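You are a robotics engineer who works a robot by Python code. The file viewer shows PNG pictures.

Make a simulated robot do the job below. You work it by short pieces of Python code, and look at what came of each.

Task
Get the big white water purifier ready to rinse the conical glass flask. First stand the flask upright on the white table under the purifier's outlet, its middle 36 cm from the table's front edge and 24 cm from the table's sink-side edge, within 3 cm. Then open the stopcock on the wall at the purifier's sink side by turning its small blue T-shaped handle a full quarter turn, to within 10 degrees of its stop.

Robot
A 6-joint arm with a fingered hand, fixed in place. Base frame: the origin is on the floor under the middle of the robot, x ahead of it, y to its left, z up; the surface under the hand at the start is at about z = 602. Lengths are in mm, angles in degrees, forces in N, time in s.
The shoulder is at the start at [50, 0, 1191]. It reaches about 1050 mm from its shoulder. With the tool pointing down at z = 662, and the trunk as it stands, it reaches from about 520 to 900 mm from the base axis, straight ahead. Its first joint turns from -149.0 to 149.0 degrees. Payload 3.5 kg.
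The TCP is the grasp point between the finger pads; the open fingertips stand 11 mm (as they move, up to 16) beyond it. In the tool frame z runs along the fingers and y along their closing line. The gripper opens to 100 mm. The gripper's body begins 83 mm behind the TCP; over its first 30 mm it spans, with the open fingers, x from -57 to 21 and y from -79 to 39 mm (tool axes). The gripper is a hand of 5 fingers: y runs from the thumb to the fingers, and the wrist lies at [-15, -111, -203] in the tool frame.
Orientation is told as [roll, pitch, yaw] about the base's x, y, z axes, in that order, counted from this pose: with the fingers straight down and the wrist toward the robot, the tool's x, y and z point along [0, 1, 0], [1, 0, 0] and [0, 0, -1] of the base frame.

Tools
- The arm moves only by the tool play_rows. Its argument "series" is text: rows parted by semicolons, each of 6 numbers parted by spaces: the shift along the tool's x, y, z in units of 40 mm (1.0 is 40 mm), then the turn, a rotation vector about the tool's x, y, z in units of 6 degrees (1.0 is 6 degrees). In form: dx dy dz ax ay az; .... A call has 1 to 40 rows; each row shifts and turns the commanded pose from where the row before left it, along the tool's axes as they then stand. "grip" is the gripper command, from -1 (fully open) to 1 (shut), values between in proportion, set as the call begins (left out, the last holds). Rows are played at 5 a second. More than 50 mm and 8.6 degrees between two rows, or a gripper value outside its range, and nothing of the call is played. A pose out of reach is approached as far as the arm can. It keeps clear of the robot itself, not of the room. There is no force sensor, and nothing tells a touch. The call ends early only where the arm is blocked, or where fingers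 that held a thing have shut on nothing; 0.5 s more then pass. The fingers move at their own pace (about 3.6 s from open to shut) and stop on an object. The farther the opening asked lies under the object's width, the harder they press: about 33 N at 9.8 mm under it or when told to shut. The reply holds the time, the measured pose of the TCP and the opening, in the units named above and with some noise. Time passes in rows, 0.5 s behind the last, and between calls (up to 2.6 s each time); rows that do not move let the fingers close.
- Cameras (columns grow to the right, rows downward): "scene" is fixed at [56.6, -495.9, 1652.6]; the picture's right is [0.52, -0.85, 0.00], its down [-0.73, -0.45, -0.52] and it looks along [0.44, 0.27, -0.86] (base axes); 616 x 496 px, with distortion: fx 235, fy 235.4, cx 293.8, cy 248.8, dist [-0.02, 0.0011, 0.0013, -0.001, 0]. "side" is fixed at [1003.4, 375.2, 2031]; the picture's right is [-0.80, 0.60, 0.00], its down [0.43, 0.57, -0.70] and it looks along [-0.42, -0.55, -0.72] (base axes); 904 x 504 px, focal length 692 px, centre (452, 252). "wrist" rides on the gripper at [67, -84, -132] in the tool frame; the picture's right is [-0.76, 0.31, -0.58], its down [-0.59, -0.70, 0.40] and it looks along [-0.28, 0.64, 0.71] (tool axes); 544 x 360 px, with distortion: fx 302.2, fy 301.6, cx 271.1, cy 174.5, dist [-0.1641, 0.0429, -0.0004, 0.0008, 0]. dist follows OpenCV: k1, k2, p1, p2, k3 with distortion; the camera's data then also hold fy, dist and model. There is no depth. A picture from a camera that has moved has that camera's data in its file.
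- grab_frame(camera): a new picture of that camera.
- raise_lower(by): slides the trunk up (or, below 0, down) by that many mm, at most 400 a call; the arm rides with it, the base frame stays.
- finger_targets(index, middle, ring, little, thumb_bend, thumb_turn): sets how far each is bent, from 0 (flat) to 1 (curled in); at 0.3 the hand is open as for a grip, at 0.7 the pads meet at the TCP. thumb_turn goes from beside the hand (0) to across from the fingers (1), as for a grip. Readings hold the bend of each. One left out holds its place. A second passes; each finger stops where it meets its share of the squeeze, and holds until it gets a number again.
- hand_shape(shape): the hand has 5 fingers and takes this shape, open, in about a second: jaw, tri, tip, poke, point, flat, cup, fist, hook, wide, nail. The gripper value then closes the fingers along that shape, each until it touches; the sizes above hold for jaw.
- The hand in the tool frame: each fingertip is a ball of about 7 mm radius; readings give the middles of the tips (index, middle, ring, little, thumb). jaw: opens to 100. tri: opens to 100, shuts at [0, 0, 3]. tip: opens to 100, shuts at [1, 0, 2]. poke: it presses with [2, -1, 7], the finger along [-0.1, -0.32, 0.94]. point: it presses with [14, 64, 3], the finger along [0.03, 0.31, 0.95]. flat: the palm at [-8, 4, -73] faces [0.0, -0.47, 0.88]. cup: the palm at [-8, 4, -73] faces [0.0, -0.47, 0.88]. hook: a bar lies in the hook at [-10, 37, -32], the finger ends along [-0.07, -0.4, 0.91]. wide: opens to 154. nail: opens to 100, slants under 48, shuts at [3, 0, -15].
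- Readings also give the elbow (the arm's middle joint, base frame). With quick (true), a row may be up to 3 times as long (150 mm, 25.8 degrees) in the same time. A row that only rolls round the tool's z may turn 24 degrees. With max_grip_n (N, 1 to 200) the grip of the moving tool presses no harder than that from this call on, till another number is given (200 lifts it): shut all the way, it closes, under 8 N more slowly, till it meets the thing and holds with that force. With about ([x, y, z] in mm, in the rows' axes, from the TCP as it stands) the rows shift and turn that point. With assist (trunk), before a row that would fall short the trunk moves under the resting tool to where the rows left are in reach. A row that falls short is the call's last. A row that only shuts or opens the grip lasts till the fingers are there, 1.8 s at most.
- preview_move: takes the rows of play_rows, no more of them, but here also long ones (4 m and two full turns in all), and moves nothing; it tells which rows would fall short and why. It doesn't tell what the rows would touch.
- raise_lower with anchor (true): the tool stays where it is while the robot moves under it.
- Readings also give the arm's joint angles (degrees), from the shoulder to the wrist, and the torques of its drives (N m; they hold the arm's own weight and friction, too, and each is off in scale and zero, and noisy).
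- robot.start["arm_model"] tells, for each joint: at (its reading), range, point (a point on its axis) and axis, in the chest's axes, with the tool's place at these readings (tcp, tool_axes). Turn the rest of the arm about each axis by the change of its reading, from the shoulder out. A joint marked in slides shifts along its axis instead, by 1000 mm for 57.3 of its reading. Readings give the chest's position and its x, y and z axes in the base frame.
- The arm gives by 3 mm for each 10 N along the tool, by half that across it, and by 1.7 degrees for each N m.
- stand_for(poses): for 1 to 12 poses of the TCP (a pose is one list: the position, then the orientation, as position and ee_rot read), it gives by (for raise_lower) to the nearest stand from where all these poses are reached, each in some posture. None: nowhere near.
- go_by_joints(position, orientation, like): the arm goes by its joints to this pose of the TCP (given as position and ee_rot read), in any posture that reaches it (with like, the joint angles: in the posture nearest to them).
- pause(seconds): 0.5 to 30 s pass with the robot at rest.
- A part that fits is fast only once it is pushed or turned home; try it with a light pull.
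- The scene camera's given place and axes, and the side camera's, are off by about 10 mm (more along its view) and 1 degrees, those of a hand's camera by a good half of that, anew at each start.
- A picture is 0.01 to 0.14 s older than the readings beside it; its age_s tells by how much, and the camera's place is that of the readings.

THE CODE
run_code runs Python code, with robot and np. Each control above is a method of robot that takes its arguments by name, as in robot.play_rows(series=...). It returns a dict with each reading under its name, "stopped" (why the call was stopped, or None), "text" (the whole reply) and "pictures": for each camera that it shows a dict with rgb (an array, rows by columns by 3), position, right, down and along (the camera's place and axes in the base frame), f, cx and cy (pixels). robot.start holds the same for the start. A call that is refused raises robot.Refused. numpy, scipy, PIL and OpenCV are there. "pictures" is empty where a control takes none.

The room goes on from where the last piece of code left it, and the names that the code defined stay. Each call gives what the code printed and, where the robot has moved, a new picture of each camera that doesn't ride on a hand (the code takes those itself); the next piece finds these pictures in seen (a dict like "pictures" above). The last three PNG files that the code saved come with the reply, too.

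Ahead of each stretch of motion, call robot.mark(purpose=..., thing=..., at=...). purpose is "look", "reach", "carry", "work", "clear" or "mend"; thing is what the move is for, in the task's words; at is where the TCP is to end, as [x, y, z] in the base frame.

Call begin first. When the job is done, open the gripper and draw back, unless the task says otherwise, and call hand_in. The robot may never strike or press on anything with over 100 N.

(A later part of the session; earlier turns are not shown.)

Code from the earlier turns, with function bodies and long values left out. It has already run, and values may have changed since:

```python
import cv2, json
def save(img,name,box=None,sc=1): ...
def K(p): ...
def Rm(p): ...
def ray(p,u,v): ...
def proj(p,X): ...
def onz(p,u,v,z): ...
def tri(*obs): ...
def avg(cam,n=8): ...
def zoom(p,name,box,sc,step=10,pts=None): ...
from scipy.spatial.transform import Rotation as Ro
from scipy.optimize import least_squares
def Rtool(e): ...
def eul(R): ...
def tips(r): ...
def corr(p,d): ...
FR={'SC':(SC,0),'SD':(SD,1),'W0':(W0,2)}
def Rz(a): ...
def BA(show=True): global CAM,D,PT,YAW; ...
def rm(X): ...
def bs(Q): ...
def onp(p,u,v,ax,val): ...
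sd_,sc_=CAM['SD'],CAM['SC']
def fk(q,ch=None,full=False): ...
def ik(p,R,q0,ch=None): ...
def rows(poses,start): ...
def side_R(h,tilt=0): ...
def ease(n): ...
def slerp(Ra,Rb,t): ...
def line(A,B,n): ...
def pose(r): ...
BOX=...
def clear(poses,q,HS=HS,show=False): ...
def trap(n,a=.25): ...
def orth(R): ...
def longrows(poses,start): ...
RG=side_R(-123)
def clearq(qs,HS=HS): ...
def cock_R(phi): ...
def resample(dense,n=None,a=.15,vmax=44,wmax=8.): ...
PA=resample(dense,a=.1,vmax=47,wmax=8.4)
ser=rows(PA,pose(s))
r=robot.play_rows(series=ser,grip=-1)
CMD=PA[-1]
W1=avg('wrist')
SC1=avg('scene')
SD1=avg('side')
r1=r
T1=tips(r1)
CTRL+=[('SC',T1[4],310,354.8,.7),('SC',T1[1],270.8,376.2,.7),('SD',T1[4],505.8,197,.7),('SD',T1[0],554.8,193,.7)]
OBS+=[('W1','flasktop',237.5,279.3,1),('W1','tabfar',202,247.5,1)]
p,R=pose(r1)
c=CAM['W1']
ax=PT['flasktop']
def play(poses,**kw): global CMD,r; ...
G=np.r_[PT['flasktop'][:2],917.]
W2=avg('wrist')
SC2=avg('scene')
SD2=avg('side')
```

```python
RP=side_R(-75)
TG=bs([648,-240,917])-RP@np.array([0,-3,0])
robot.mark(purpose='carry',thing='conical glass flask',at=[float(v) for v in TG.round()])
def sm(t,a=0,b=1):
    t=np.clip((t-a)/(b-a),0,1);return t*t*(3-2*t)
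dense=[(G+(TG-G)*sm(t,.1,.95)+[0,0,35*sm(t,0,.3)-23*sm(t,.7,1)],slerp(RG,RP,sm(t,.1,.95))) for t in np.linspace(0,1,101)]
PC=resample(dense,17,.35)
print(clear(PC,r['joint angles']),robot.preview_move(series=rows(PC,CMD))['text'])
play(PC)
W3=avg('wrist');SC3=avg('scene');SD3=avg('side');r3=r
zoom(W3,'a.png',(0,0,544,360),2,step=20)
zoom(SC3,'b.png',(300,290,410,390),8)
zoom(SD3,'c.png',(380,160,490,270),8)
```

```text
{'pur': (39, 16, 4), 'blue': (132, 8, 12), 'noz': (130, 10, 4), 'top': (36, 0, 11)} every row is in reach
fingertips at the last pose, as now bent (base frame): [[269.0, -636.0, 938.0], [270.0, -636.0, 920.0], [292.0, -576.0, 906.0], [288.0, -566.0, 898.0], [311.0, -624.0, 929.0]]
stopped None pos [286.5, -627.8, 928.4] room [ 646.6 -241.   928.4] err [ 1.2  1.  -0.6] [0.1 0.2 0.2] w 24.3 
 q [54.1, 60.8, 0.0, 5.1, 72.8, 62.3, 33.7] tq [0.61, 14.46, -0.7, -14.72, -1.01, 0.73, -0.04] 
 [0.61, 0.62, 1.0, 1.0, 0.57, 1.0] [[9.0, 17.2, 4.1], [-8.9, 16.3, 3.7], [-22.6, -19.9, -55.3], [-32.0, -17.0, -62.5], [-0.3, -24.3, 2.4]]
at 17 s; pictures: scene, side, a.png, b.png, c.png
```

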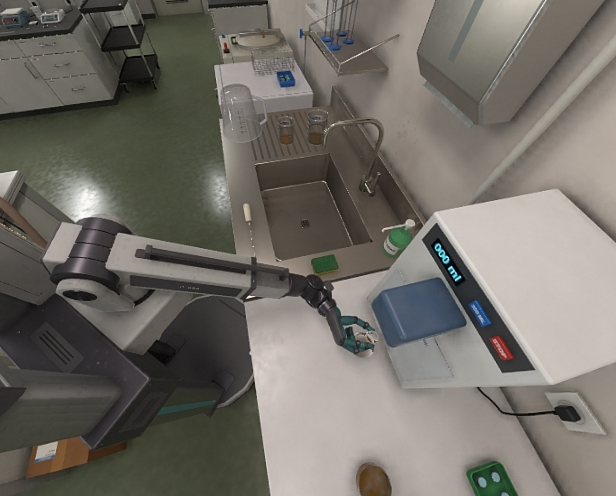

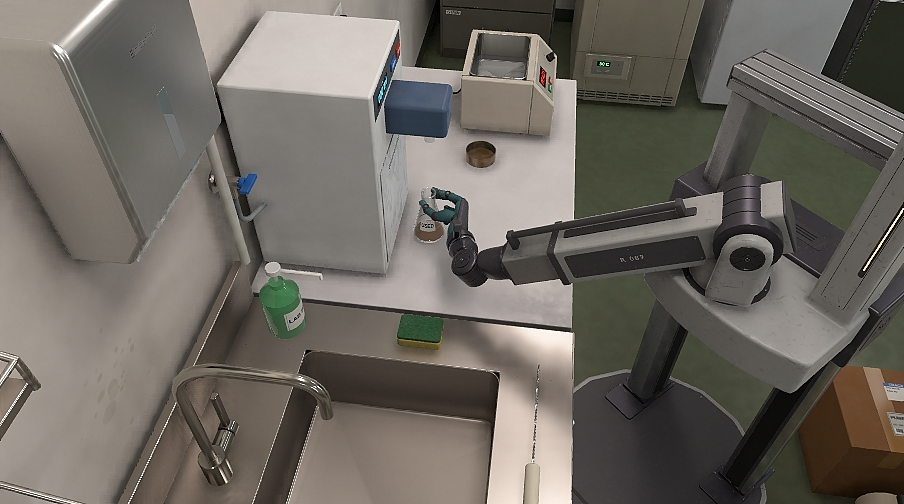

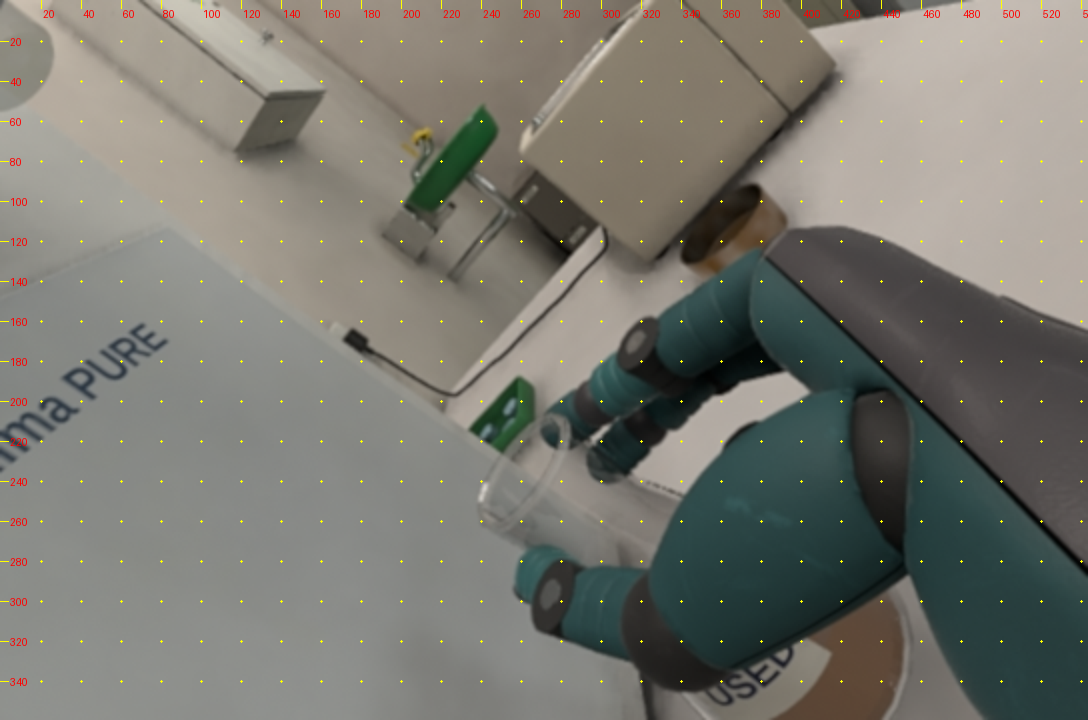

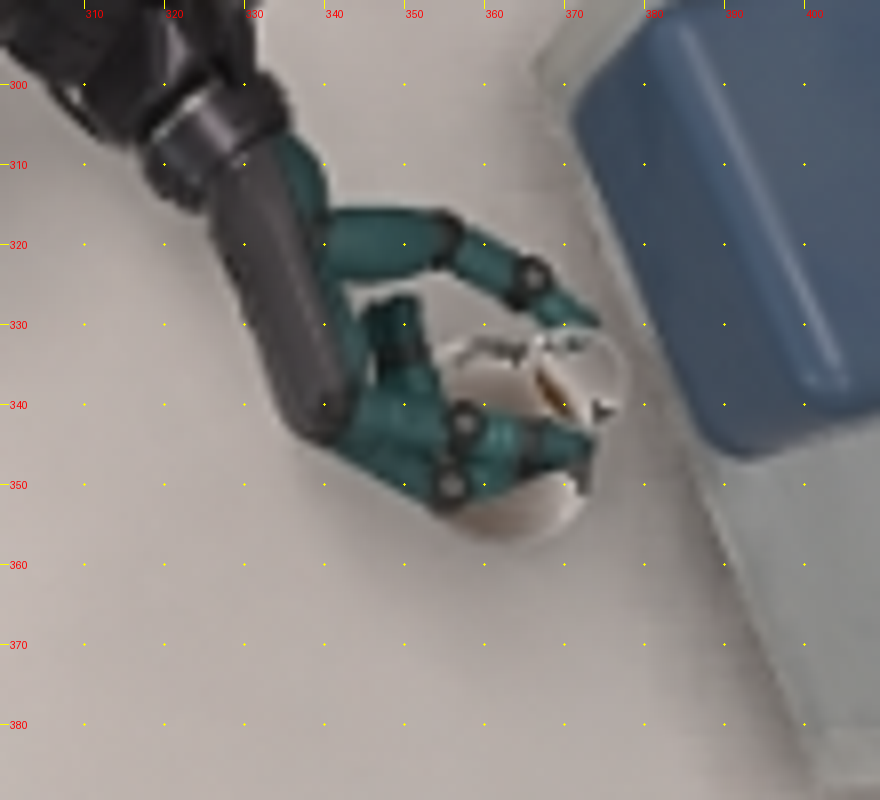

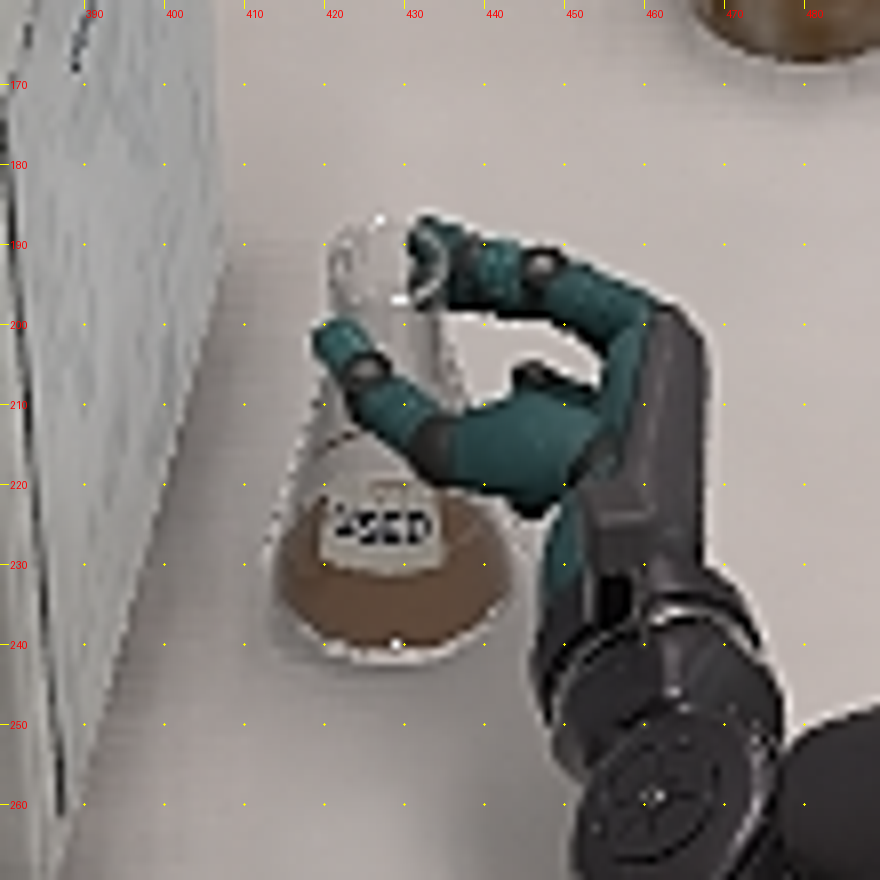

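```python
play(line(CMD,(TG+[0,0,-0.8],RP),5))
robot.mark(purpose='clear',thing='conical glass flask',at=[float(v) for v in (TG-RP[:,2]*50+[0,0,30]).round()])
play([CMD],grip=-0.3)
W4=avg('wrist');SC4=avg('scene');SD4=avg('side');r4=r
sd_,sc_=CAM['SD'],CAM['SC']
zoom(W4,'a.png',(0,0,544,360),2,step=20,pts=proj(corr(W4,D[2]),tips(r)))
zoom(SC4,'b.png',(320,300,400,380),12,pts=proj(sc_,tips(r)))
zoom(SD4,'c.png',(390,170,480,260),12,pts=proj(sd_,tips(r)))
```

```text
stopped None pos [286.4, -628.7, 916.9] room [ 647.2 -241.8  916.9] err [1.1 0.1 0.7] [0.1 0.3 0.2] w 25.4 
 q [54.1, 59.8, 0.0, 5.5, 72.2, 62.6, 34.8] tq [0.96, 13.79, -0.66, -15.27, -0.72, 0.63, -0.09] 
 [0.62, 0.62, 1.0, 1.0, 0.57, 1.0] [[9.0, 17.2, 4.1], [-8.9, 16.3, 3.7], [-22.6, -19.9, -55.3], [-32.0, -17.0, -62.5], [1.1, -25.5, 2.6]]
stopped None pos [285.3, -627.2, 915.6] room [ 645.3 -241.5  915.6] err [-0.   1.6 -0.6] [0.1 0.2 0.3] w 65.8 
 q [54.1, 59.7, 0.0, 5.5, 72.3, 62.7, 34.9] tq [1.04, 13.66, -0.52, -14.74, -0.9, 0.69, -0.06] 
 [0.44, 0.44, 0.94, 0.96, 0.43, 1.0] [[8.5, 39.1, 4.2], [-9.0, 39.7, 4.3], [-24.1, -16.9, -41.5], [-32.8, -15.5, -49.1], [-0.3, -41.0, 3.1]]
at 20 s; pictures: scene, side, a.png, b.png, c.png
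```

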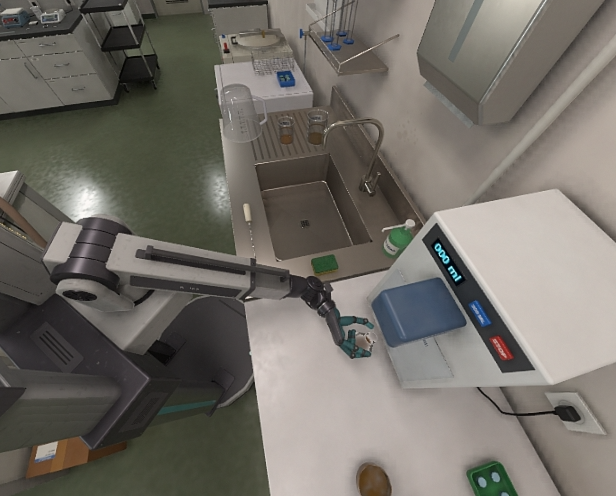

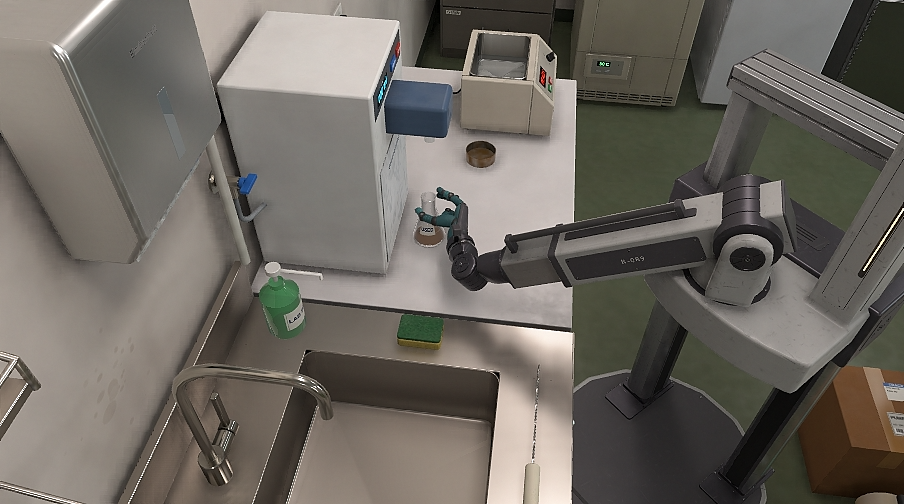

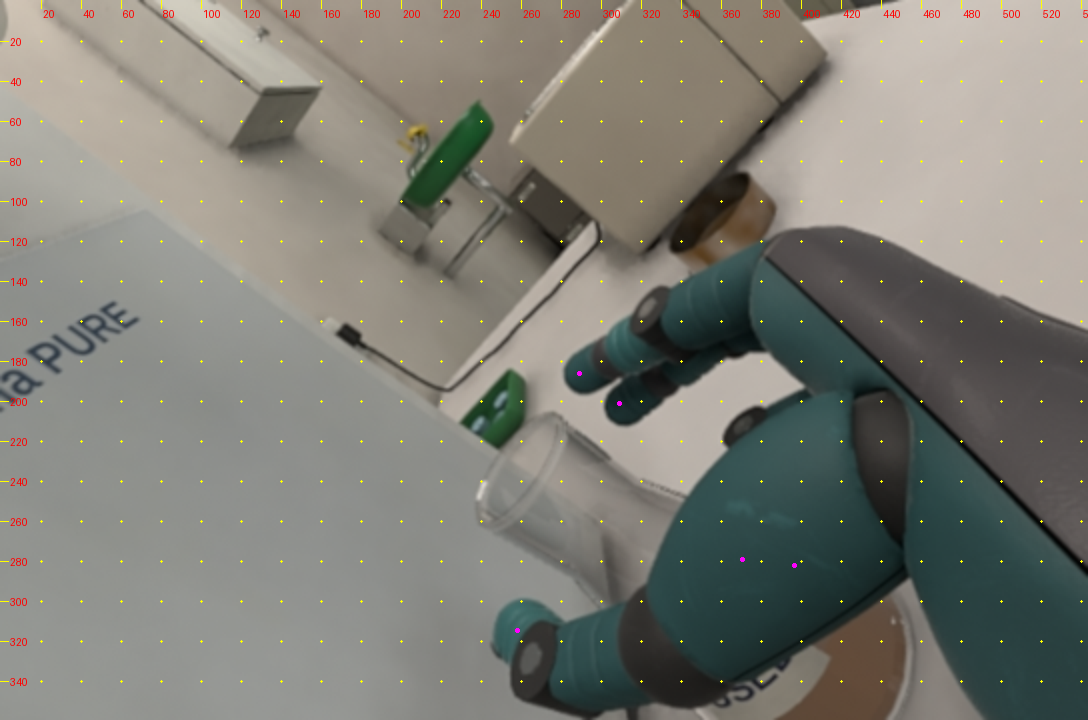

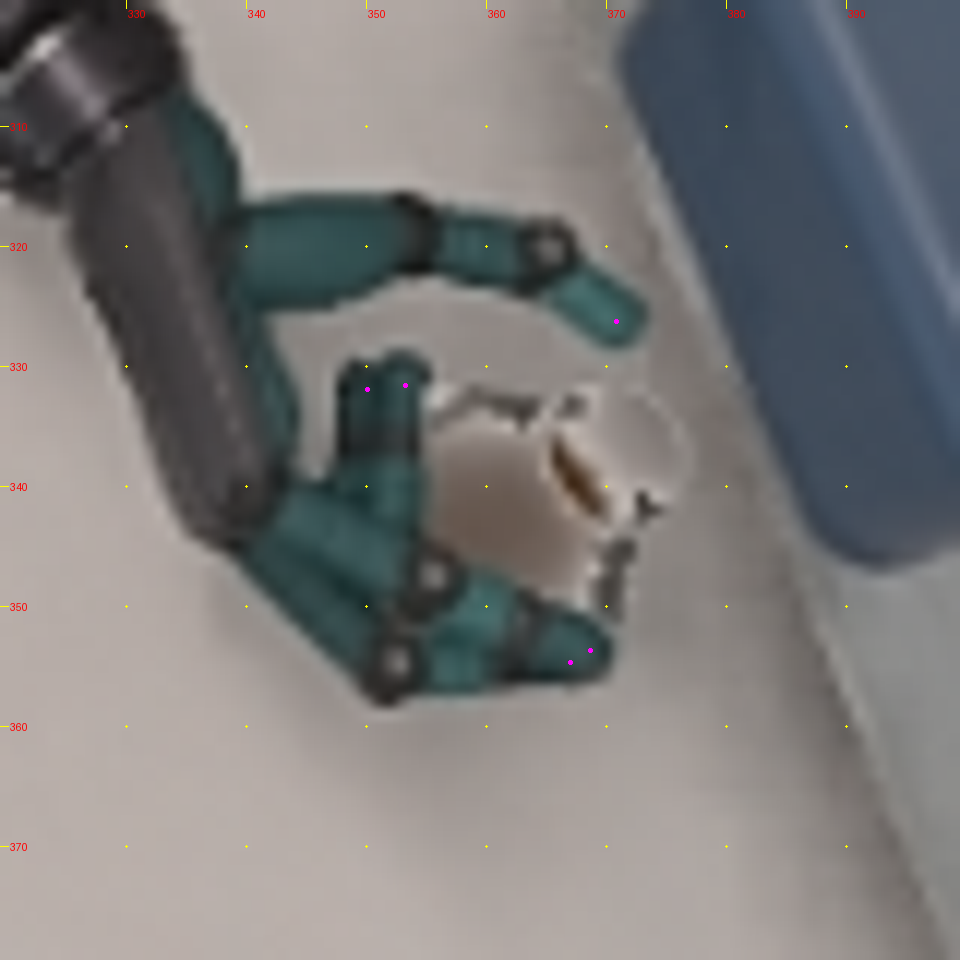

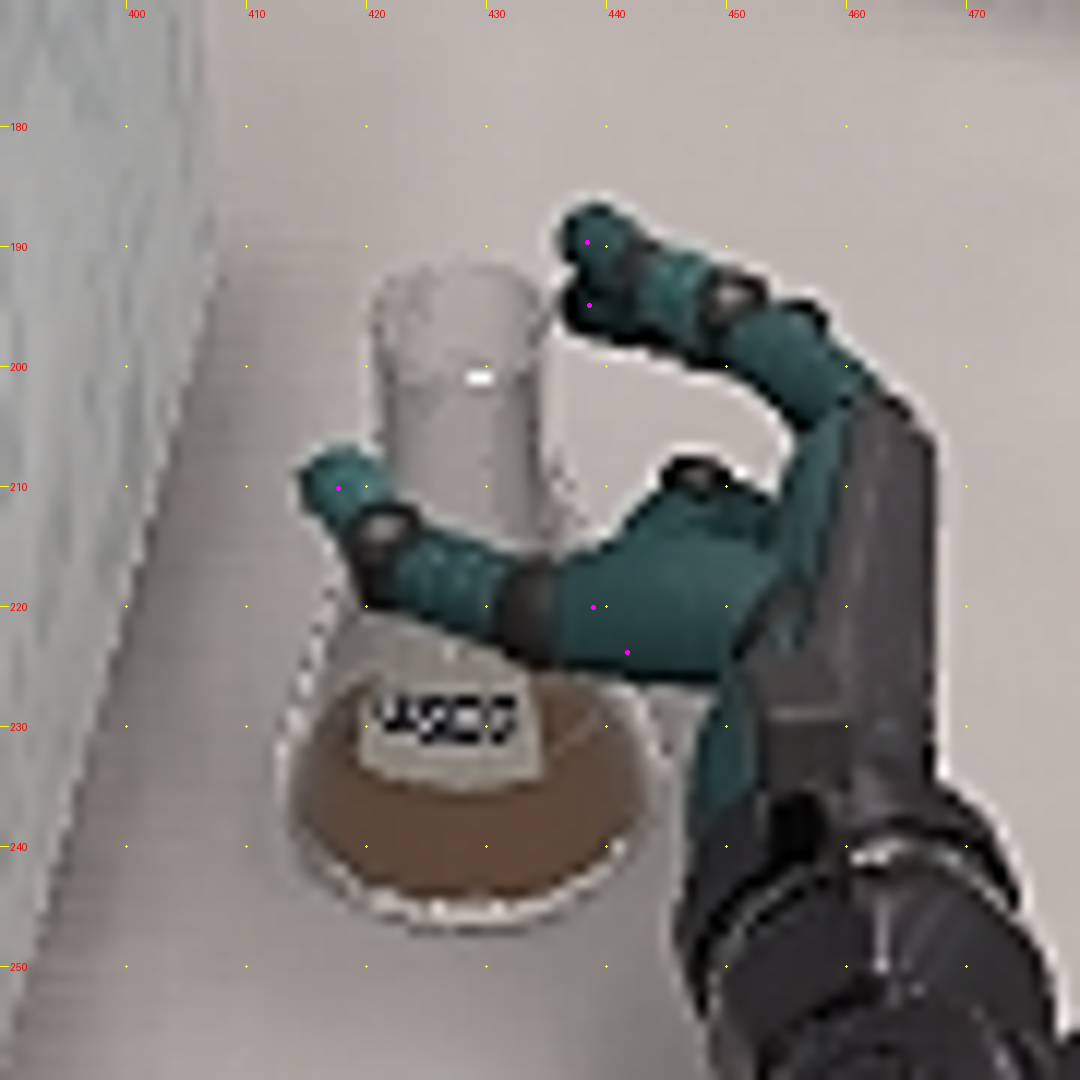

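```python
X,e=tri((sd_,428,196.3),(corr(W4,D[2]),261,234.5),(sc_,371.3,337.3));print(X,e,rm(X)-rm(PT['tabcorner']))
BOX['pur']=([727,-391,803],[1026,-91,1299]);BOX['pump']=([813,62,953],[932,96,991]);BOX['flask']=([630,-258,803],[666,-222,936]);BOX['flaskb']=([615,-273,803],[681,-207,860])
HS=[([9,40,4],9),([-9,40,4],9),([0,-41,3],10),([0,-48,-20],11),([0,-40,-55],14),([10,45,-40],12),([-10,55,-40],12),([10,42,-80],14),([-45,30,-70],14),([-30,30,-38],12),([-28,-16,-45],14),([-15,10,-90],40),([-15,-25,-105],42),([-15,-65,-140],34),([-15,-111,-203],52),([72,-91,-139],22),([55,-105,-165],14)]
H=bs([972,-18,1119])
PHI=-55;RC=cock_R(PHI)
A=(TG-RP[:,2]*55+[0,0,30],RP)
PB=line(CMD,A,5)
def bez(P,t):
    P=[np.array(p,float) for p in P]
    while len(P)>1: P=[a*(1-t)+b*t for a,b in zip(P,P[1:])]
    return P[0]
dense=[(bez([A[0],bs([600,-70,985]),bs([700,45,1085]),H-RC[:,2]*65],t),slerp(RP,RC,sm(t,.05,1))) for t in np.linspace(0,1,101)]
PD=resample(dense,17,.3)
print(clear(PB+PD,r['joint angles'],HS,show=True),robot.preview_move(series=rows(PB+PD,CMD))['text'])
for phi in (-55,-30,0,20,40): print(phi,clear([(H,cock_R(phi))],[45,90,0,10,90,40,0],HS))
```

```text
[ 289.5 -628.9  931.9] [1.2, 1.7, 1.8] [ 359.13352784 -240.58079534  129.37324198]
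0 [ 642. -240.  919.] [54.1 59.8  0.   5.1 72.5 62.7 34.5]
1 [ 630. -233.  927.] [53.5 59.8  0.   4.3 72.8 63.2 34.4]
2 [ 615. -225.  936.] [52.7 59.8  0.   3.2 73.3 63.8 34.1]
3 [ 603. -218.  944.] [52.1 59.9  0.   2.4 73.8 64.3 33.9]
4 [ 599. -215.  947.] [51.8 59.9  0.   2.  73.9 64.5 33.8]
5 [ 599. -211.  948.] [51.3 60.   0.   2.  74.3 65.  33.6]
6 [ 599. -199.  952.] [49.7 60.3  0.   1.9 75.4 66.2 32.9]
7 [ 601. -178.  958.] [47.1 61.   0.   1.7 77.3 68.  31.6]
8 [ 606. -151.  969.] [43.7 62.6  0.   1.4 80.4 69.3 30.1]
9 [ 617. -118.  983.] [40.1 65.5  0.   1.  85.2 69.  28.3]
10 [ 633.  -85. 1001.] [37.1 69.4  0.   0.8 91.  66.6 26.5]
11 [ 653.  -60. 1018.] [35.5 73.4  0.   0.7 97.  63.2 24.8]
12 [ 675.  -39. 1034.] [ 34.9  77.2   0.    1.  103.1  59.2  23. ]
13 [ 700.  -23. 1050.] [ 35.2  80.6   0.    1.5 109.7  54.8  20.7]
14 [ 730.  -10. 1065.] [ 36.1  83.7   0.    2.4 117.   50.3  17.8]
15 [ 765.   -3. 1081.] [ 37.6  86.4   0.    3.7 124.8  46.   14.1]
16 [ 805.   -0. 1095.] [ 39.3  88.4   0.    5.4 132.4  42.5   9.9]
17 [ 842.   -3. 1105.] [ 40.9  89.7   0.    7.3 138.   40.4   6.3]
18 [ 870.   -8. 1112.] [ 41.9  90.3   0.    8.8 141.2  39.5   4. ]
19 [ 891.  -13. 1116.] [ 42.6  90.7   0.    9.9 142.8  39.    2.6]
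20 [ 903.  -17. 1118.] [ 42.9  90.9   0.   10.6 143.4  38.9   1.9]
21 [ 907.  -18. 1119.] [ 43.1  90.9   0.   10.8 143.6  38.9   1.7]
{'pur': (27, 21, 7), 'blue': (146, 10, 0), 'noz': (120, 9, 0), 'top': (46, 0, 14), 'soap': (112, 21, 8), 'pump': (74, 18, 8), 'pipe': (73, 21, 2), 'wall': (119, 21, 1), 'flask': (6, 0, 2), 'flaskb': (18, 0, 10)} every row is in reach
fingertips at the last pose, as now bent (base frame): [[611.0, -677.0, 1092.0], [621.0, -667.0, 1082.0], [621.0, -603.0, 1119.0], [620.0, -593.0, 1113.0], [647.0, -639.0, 1152.0]]
-55 {'pur': (27, 0, 7), 'soap': (107, 0, 8), 'pump': (84, 0, 8), 'disp': (133, 0, 14), 'pipe': (8, 0, 2), 'wall': (54, 0, 2)}
-30 {'pur': (17, 0, 5), 'soap': (113, 0, 8), 'pump': (95, 0, 12), 'disp': (117, 0, 15), 'pipe': (8, 0, 2), 'wall': (54, 0, 2)}
0 {'pur': (6, 0, 6), 'soap': (111, 0, 12), 'pump': (69, 0, 14), 'disp': (122, 0, 15), 'pipe': (8, 0, 2), 'wall': (54, 0, 2)}
20 {'pur': (6, 0, 6), 'soap': (100, 0, 13), 'pump': (36, 0, 14), 'disp': (149, 0, 15), 'pipe': (8, 0, 2), 'wall': (54, 0, 2)}
40 {'pur': (7, 0, 8), 'soap': (79, 0, 14), 'pump': (11, 0, 14), 'pipe': (8, 0, 2), 'wall': (54, 0, 2)}
at 20 s; pictures: scene, side
```

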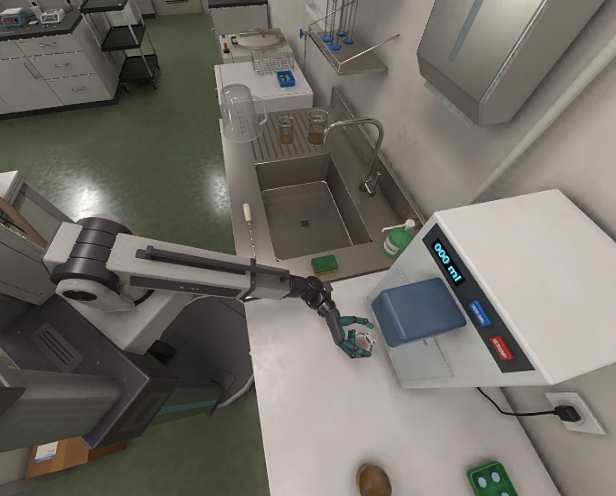

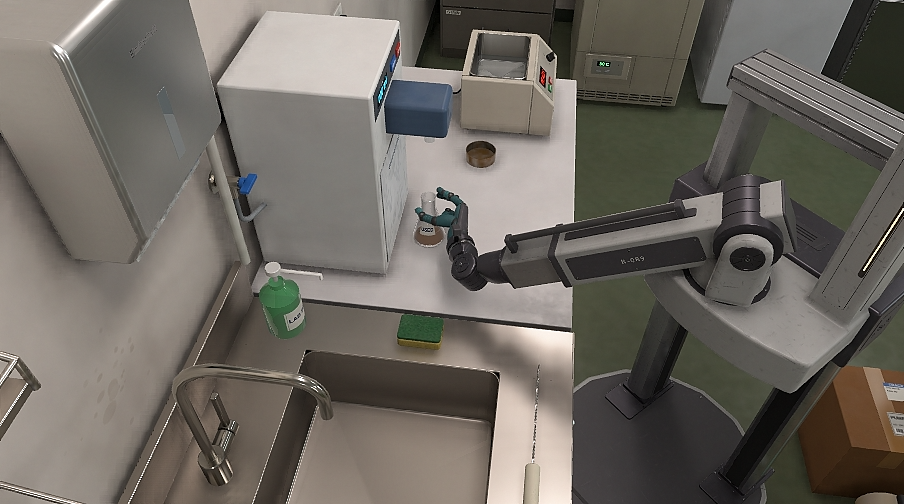

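```python
play(PB)
robot.mark(purpose='reach',thing='blue T-shaped handle of the stopcock',at=[float(v) for v in H.round()])
play(PD,grip=0.05)
W5=avg('wrist');SC5=avg('scene');SD5=avg('side');r5=r
zoom(W5,'a.png',(0,0,544,360),3,step=20,pts=proj(corr(W5,D[2]),np.r_[tips(r),[H]]))
zoom(W5,'b.png',(140,180,320,340),8)
zoom(SD5,'c.png',(190,130,350,250),9,pts=proj(sd_,tips(r)))
```

```text
stopped None pos [271.5, -573.7, 946.9] room [ 597.7 -213.4  946.9] err [ 0.4  2.  -0.1] [0.1 0.2 0.3] w 65.8 
 q [51.5, 59.8, 0.0, 2.0, 73.9, 64.7, 34.0] tq [0.96, 12.16, -0.65, -14.21, -0.98, 0.72, -0.06] 
 [0.44, 0.44, 0.94, 0.96, 0.43, 1.0] [[8.5, 39.1, 4.2], [-9.0, 39.7, 4.3], [-24.1, -16.9, -41.5], [-32.8, -15.5, -49.1], [-0.3, -41.0, 3.1]]
stopped None pos [628.4, -653.9, 1118.5] room [ 906.7  -17.6 1118.5] err [ 0.1  0.5 -0.5] [-0.2  0.2 -0.1] w 47.4 
 q [43.0, 90.9, 0.0, 10.8, 143.3, 39.1, 2.0] tq [0.69, 18.11, -0.98, 0.39, -0.52, -0.79, -0.03] 
 [0.51, 0.51, 0.94, 0.96, 0.52, 1.0] [[8.7, 29.7, 3.9], [-9.1, 30.6, 4.0], [-24.0, -16.5, -40.6], [-34.4, -16.0, -48.2], [0.0, -32.3, 2.6]]
at 26 s; pictures: scene, side, a.png, b.png, c.png
```

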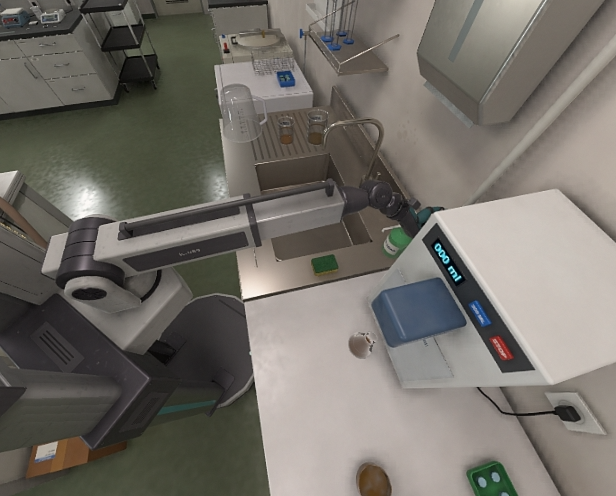

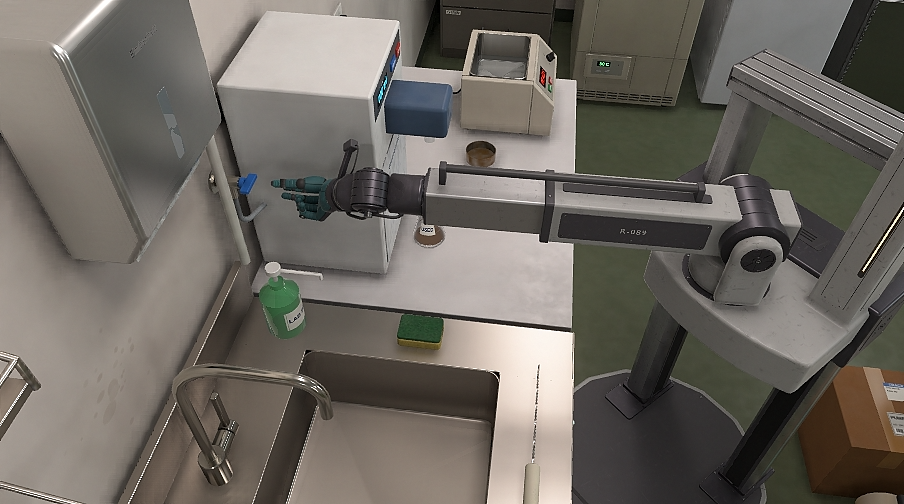

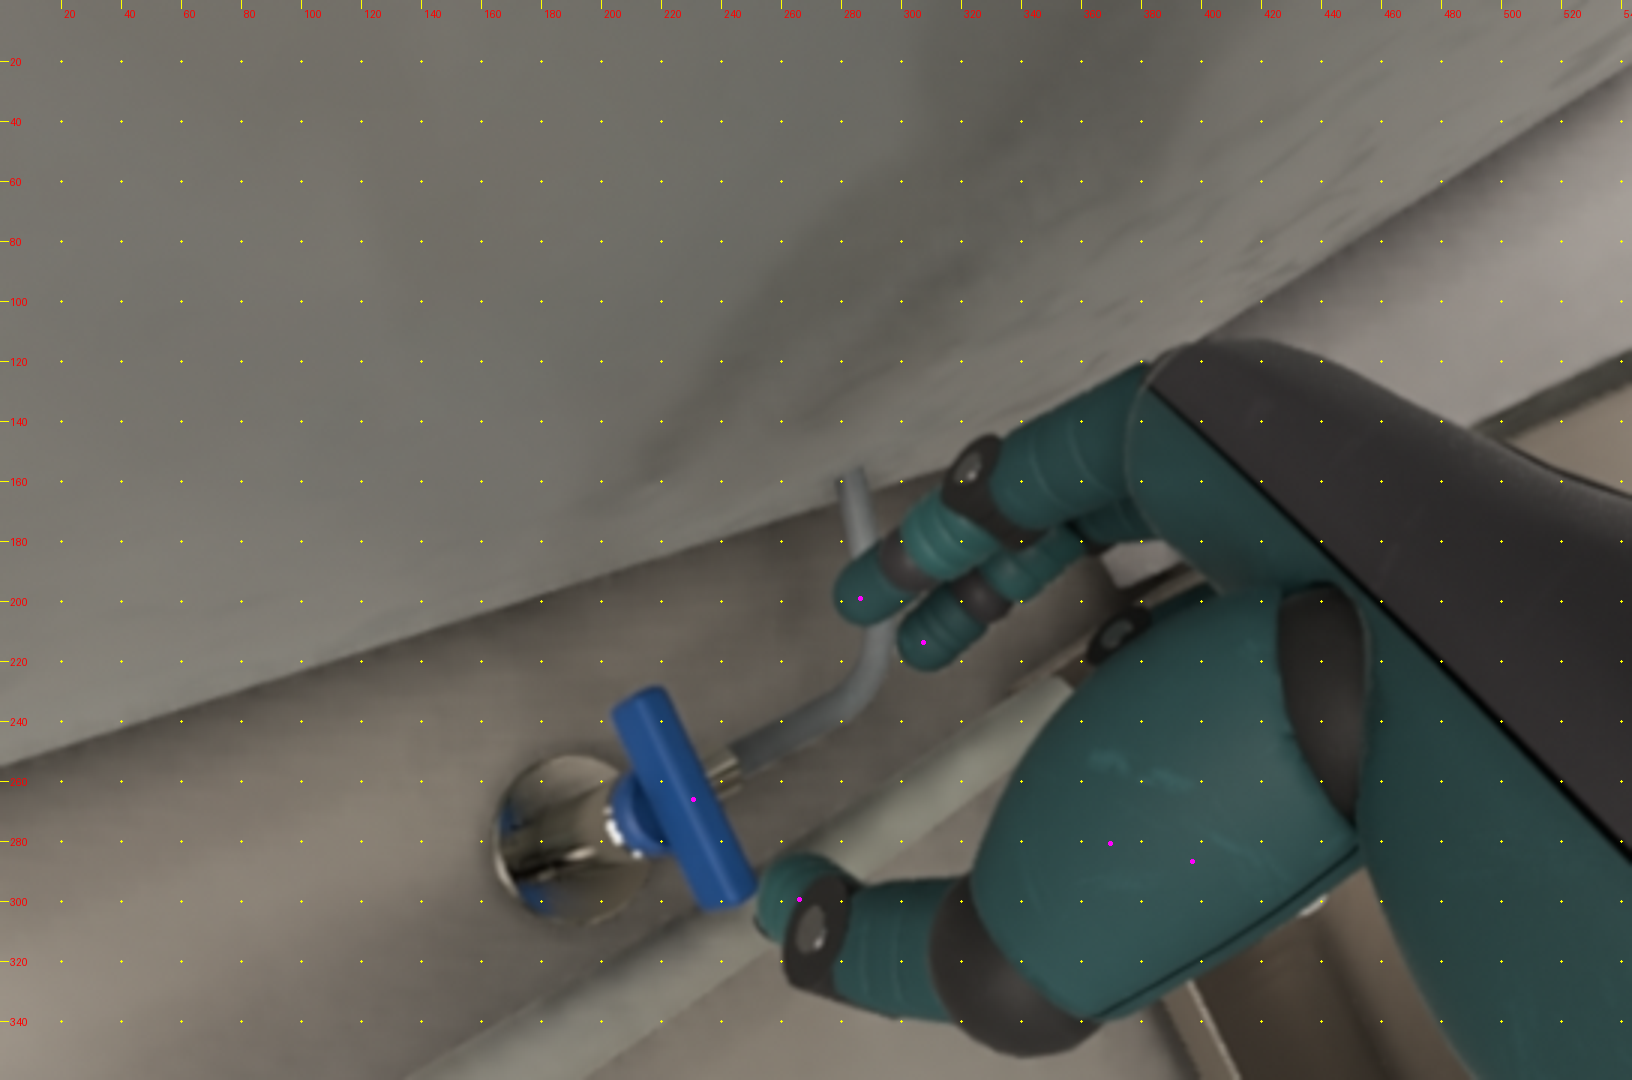

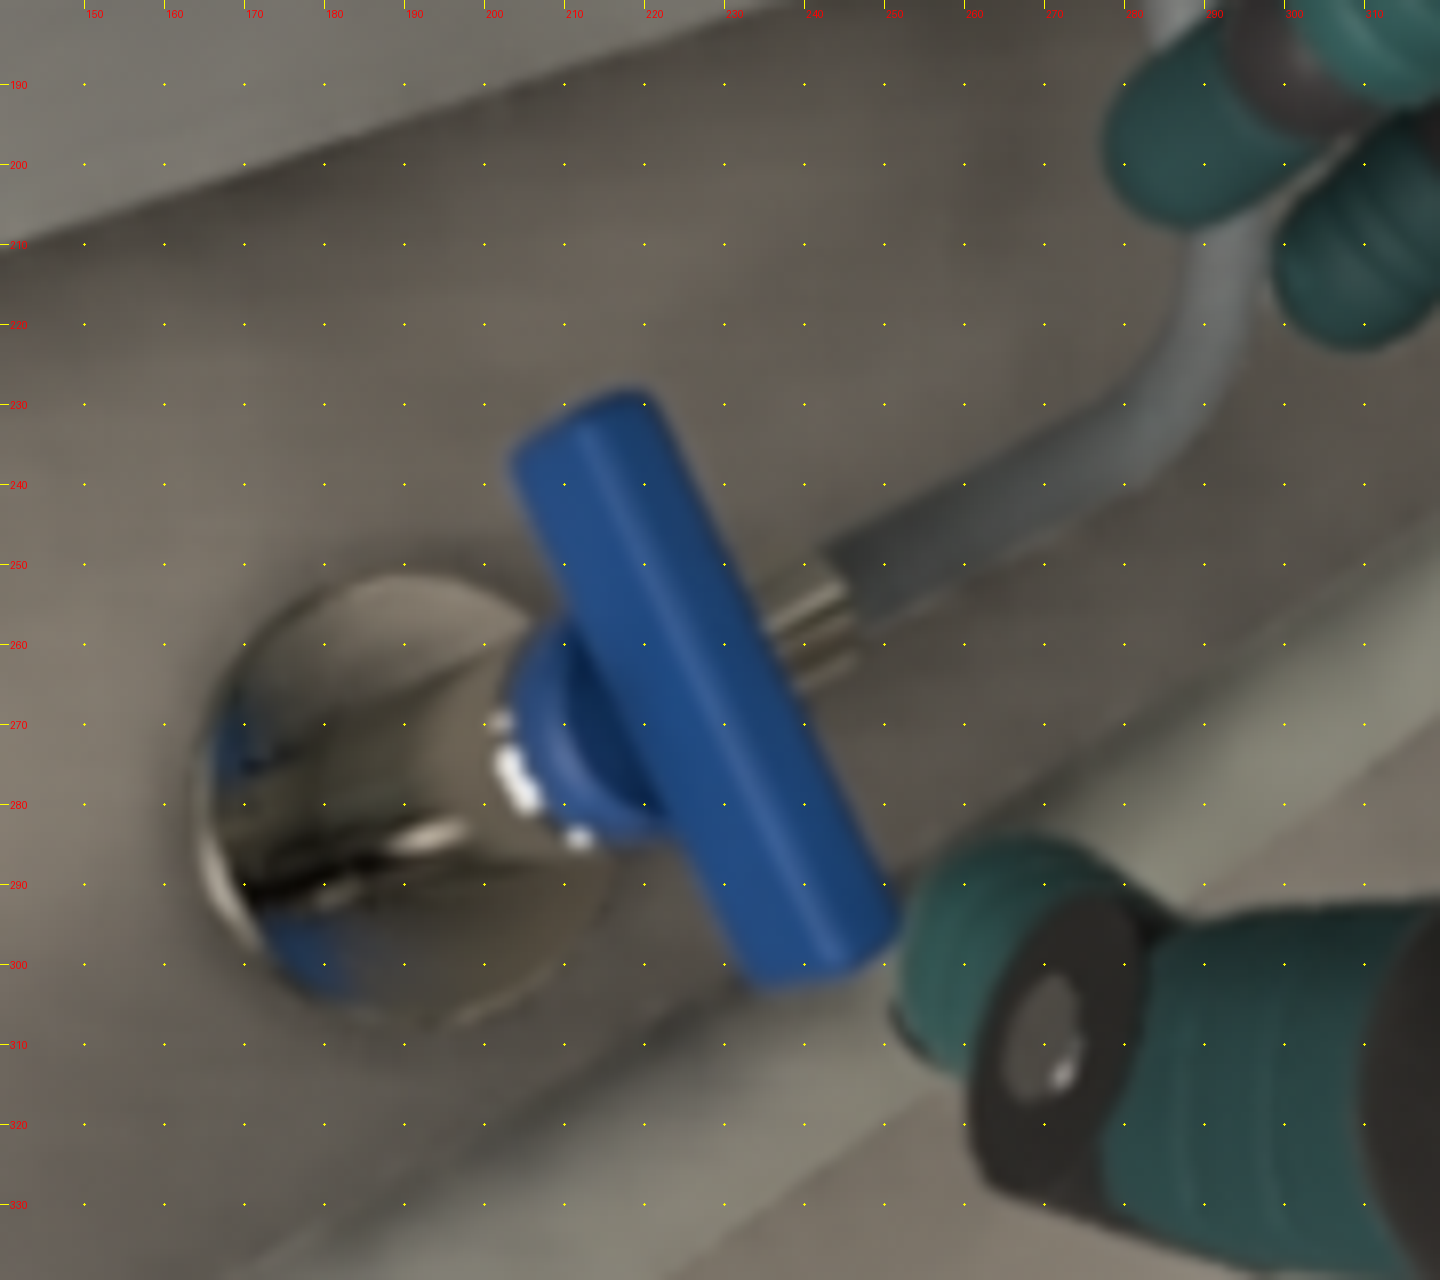

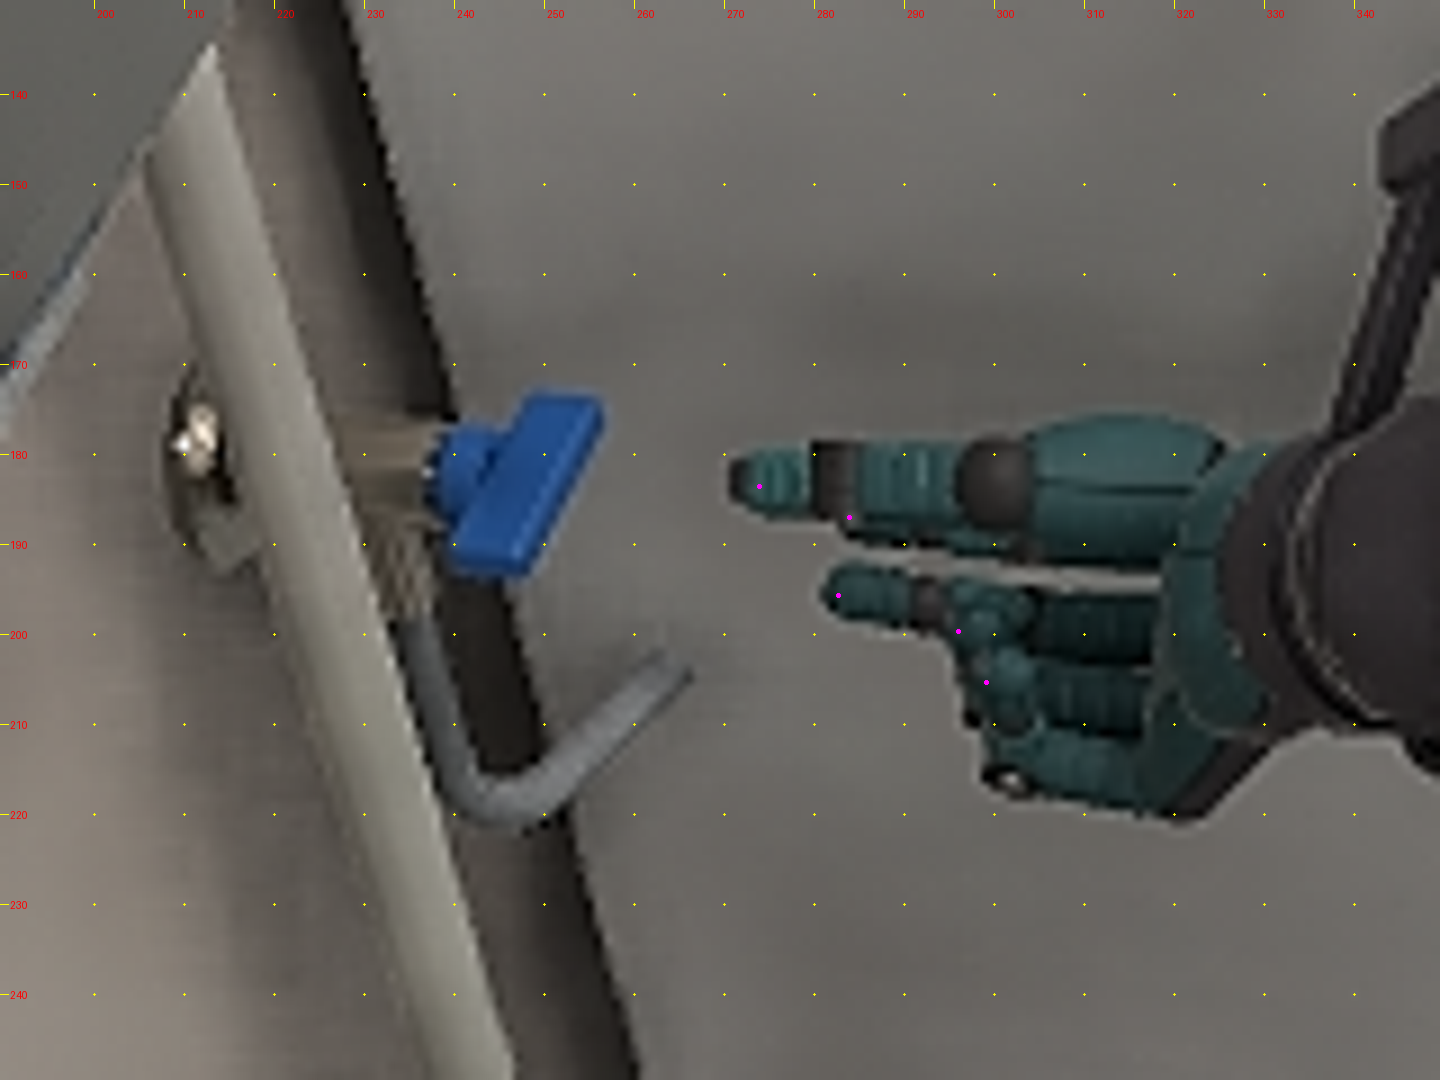

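```python
from scipy.spatial import ConvexHull
w5=corr(W5,D[2])
def blue(p,box):
    im=p['rgb'][box[1]:box[3],box[0]:box[2]].astype(np.float32)
    b=cv2.resize(im[...,2]-im[...,0],None,fx=4,fy=4,interpolation=cv2.INTER_CUBIC)
    th=(np.median(b)+np.median(b[b>25]))/2
    cs,_=cv2.findContours((b>th).astype(np.uint8),cv2.RETR_EXTERNAL,cv2.CHAIN_APPROX_NONE)
    c=max(cs,key=cv2.contourArea)[:,0].astype(float)
    return (c+.5)/4-.5+box[:2]
SPH=np.array([[i,j,k] for i in(-1,0,1) for j in(-1,0,1) for k in(-1,0,1) if (i,j,k)!=(0,0,0)],float);SPH/=np.linalg.norm(SPH,axis=1)[:,None]
def barpts(x,rad=2.):
    a,b,z,L,Dp,Th,ang=x;f=np.radians(ang)
    ax=np.array([[1,0,0],[0,-np.cos(f),np.sin(f)],[0,np.sin(f),np.cos(f)]])
    c=np.array([[i*(Dp/2-rad),j*(L/2-rad),k*(Th/2-rad)] for i in(-1,1) for j in(-1,1) for k in(-1,1)])
    return bs((c[:,None]+rad*SPH[None]).reshape(-1,3)@ax+[a,b,z])
def sdist(cam,x,pts):
    e=ConvexHull(proj(cam,barpts(x))).equations;return (pts@e[:,:2].T+e[:,2]).max(1)
cw=blue(W5,(190,220,256,310));cs=blue(SD5,(230,165,265,200))
cw=cw[(cw[:,0]-203)-(cw[:,1]-237)*31/65>-1.0];cs=cs[(cs[:,0]-239)+(cs[:,1]-190)*8.5/17>-0.5]
so=least_squares(lambda x:np.r_[sdist(w5,x,cw),2*sdist(sd_,x,cs)],[972,-18,1120,58,15,9,0],loss='soft_l1',f_scale=.5,diff_step=None)
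HB=so.x;print(HB.round(1),np.std(so.fun))
print('hose',rm(tri((w5,282.5,157.5),(sd_,264.5,203))[0]),tri((w5,282.5,157.5),(sd_,264.5,203))[1],'rosette',rm(tri((w5,191,279.5),(sd_,214,181.5))[0]))
print([onp(w5,*uv,0,1026) for uv in [(0,255),(140,210.5),(260,171)]],[onp(w5,*uv,0,1009) for uv in [(160,358),(320,250)]])
```

```text
[ 972.9  -19.1 1121.4   54.    17.     8.6    0.1] 0.24883919107907196
hose [ 984.89775936  -88.5163465  1004.        ] [0.0, 0.0] rosette [1044.47565079  -18.27415937 1119.3       ]
[array([1026. ,  -89.8, 1247.5]), array([1026. ,  -89.9, 1145.1]), array([1026. ,  -91.8, 1003.1])] [array([1009. ,   18.2, 1180.9]), array([1009. ,   15.9,  991.5])]
at 26 s; pictures: none, as the robot has not moved
```

```python
H=bs([971.5,-19.3,1121.6])
play(line(CMD,(H,RC),6),grip=0.2)
play([CMD]*2,grip=1,max_grip_n=20)
def look(tag=''):
    global Wn,SDn,wn
    Wn=avg('wrist',4);SDn=avg('side',4);wn=corr(Wn,D[2])
    zoom(Wn,'a.png',(130,130,400,350),5,step=20)
    zoom(SDn,'b.png',(190,130,370,300),7)
look()
```

```text
stopped None pos [675.3, -699.4, 1122.4] room [ 972.1  -16.6 1122.4] err [2.3 1.5 0.8] [-0.2  0.  -0.1] w 38.6 
 q [43.1, 91.0, 0.0, 14.6, 143.5, 39.1, 1.7] tq [0.96, 20.18, -0.65, 0.59, -0.45, -0.86, -0.11] 
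 [0.54, 0.54, 0.94, 0.96, 0.55, 1.0] [[9.4, 27.3, 4.8], [-9.5, 26.9, 3.6], [-24.0, -16.5, -40.6], [-34.4, -16.0, -48.2], [0.1, -28.0, 3.6]]
stopped None pos [674.9, -699.5, 1119.3] room [ 971.9  -17.  1119.3] err [ 1.9  1.4 -2.3] [-0.2 -0.1  0.1] w 9.3 
 q [43.1, 91.0, 0.0, 14.6, 143.7, 39.2, 1.6] tq [3.6, 24.28, -0.66, -0.18, -1.14, -1.34, -0.04] 
 [0.64, 0.7, 0.98, 1.0, 0.68, 1.0] [[8.1, 15.9, 4.0], [-6.1, 7.3, 2.9], [-23.3, -18.6, -48.5], [-32.4, -18.1, -57.8], [3.5, -9.3, 1.8]]
at 30 s; pictures: scene, side, a.png, b.png
```

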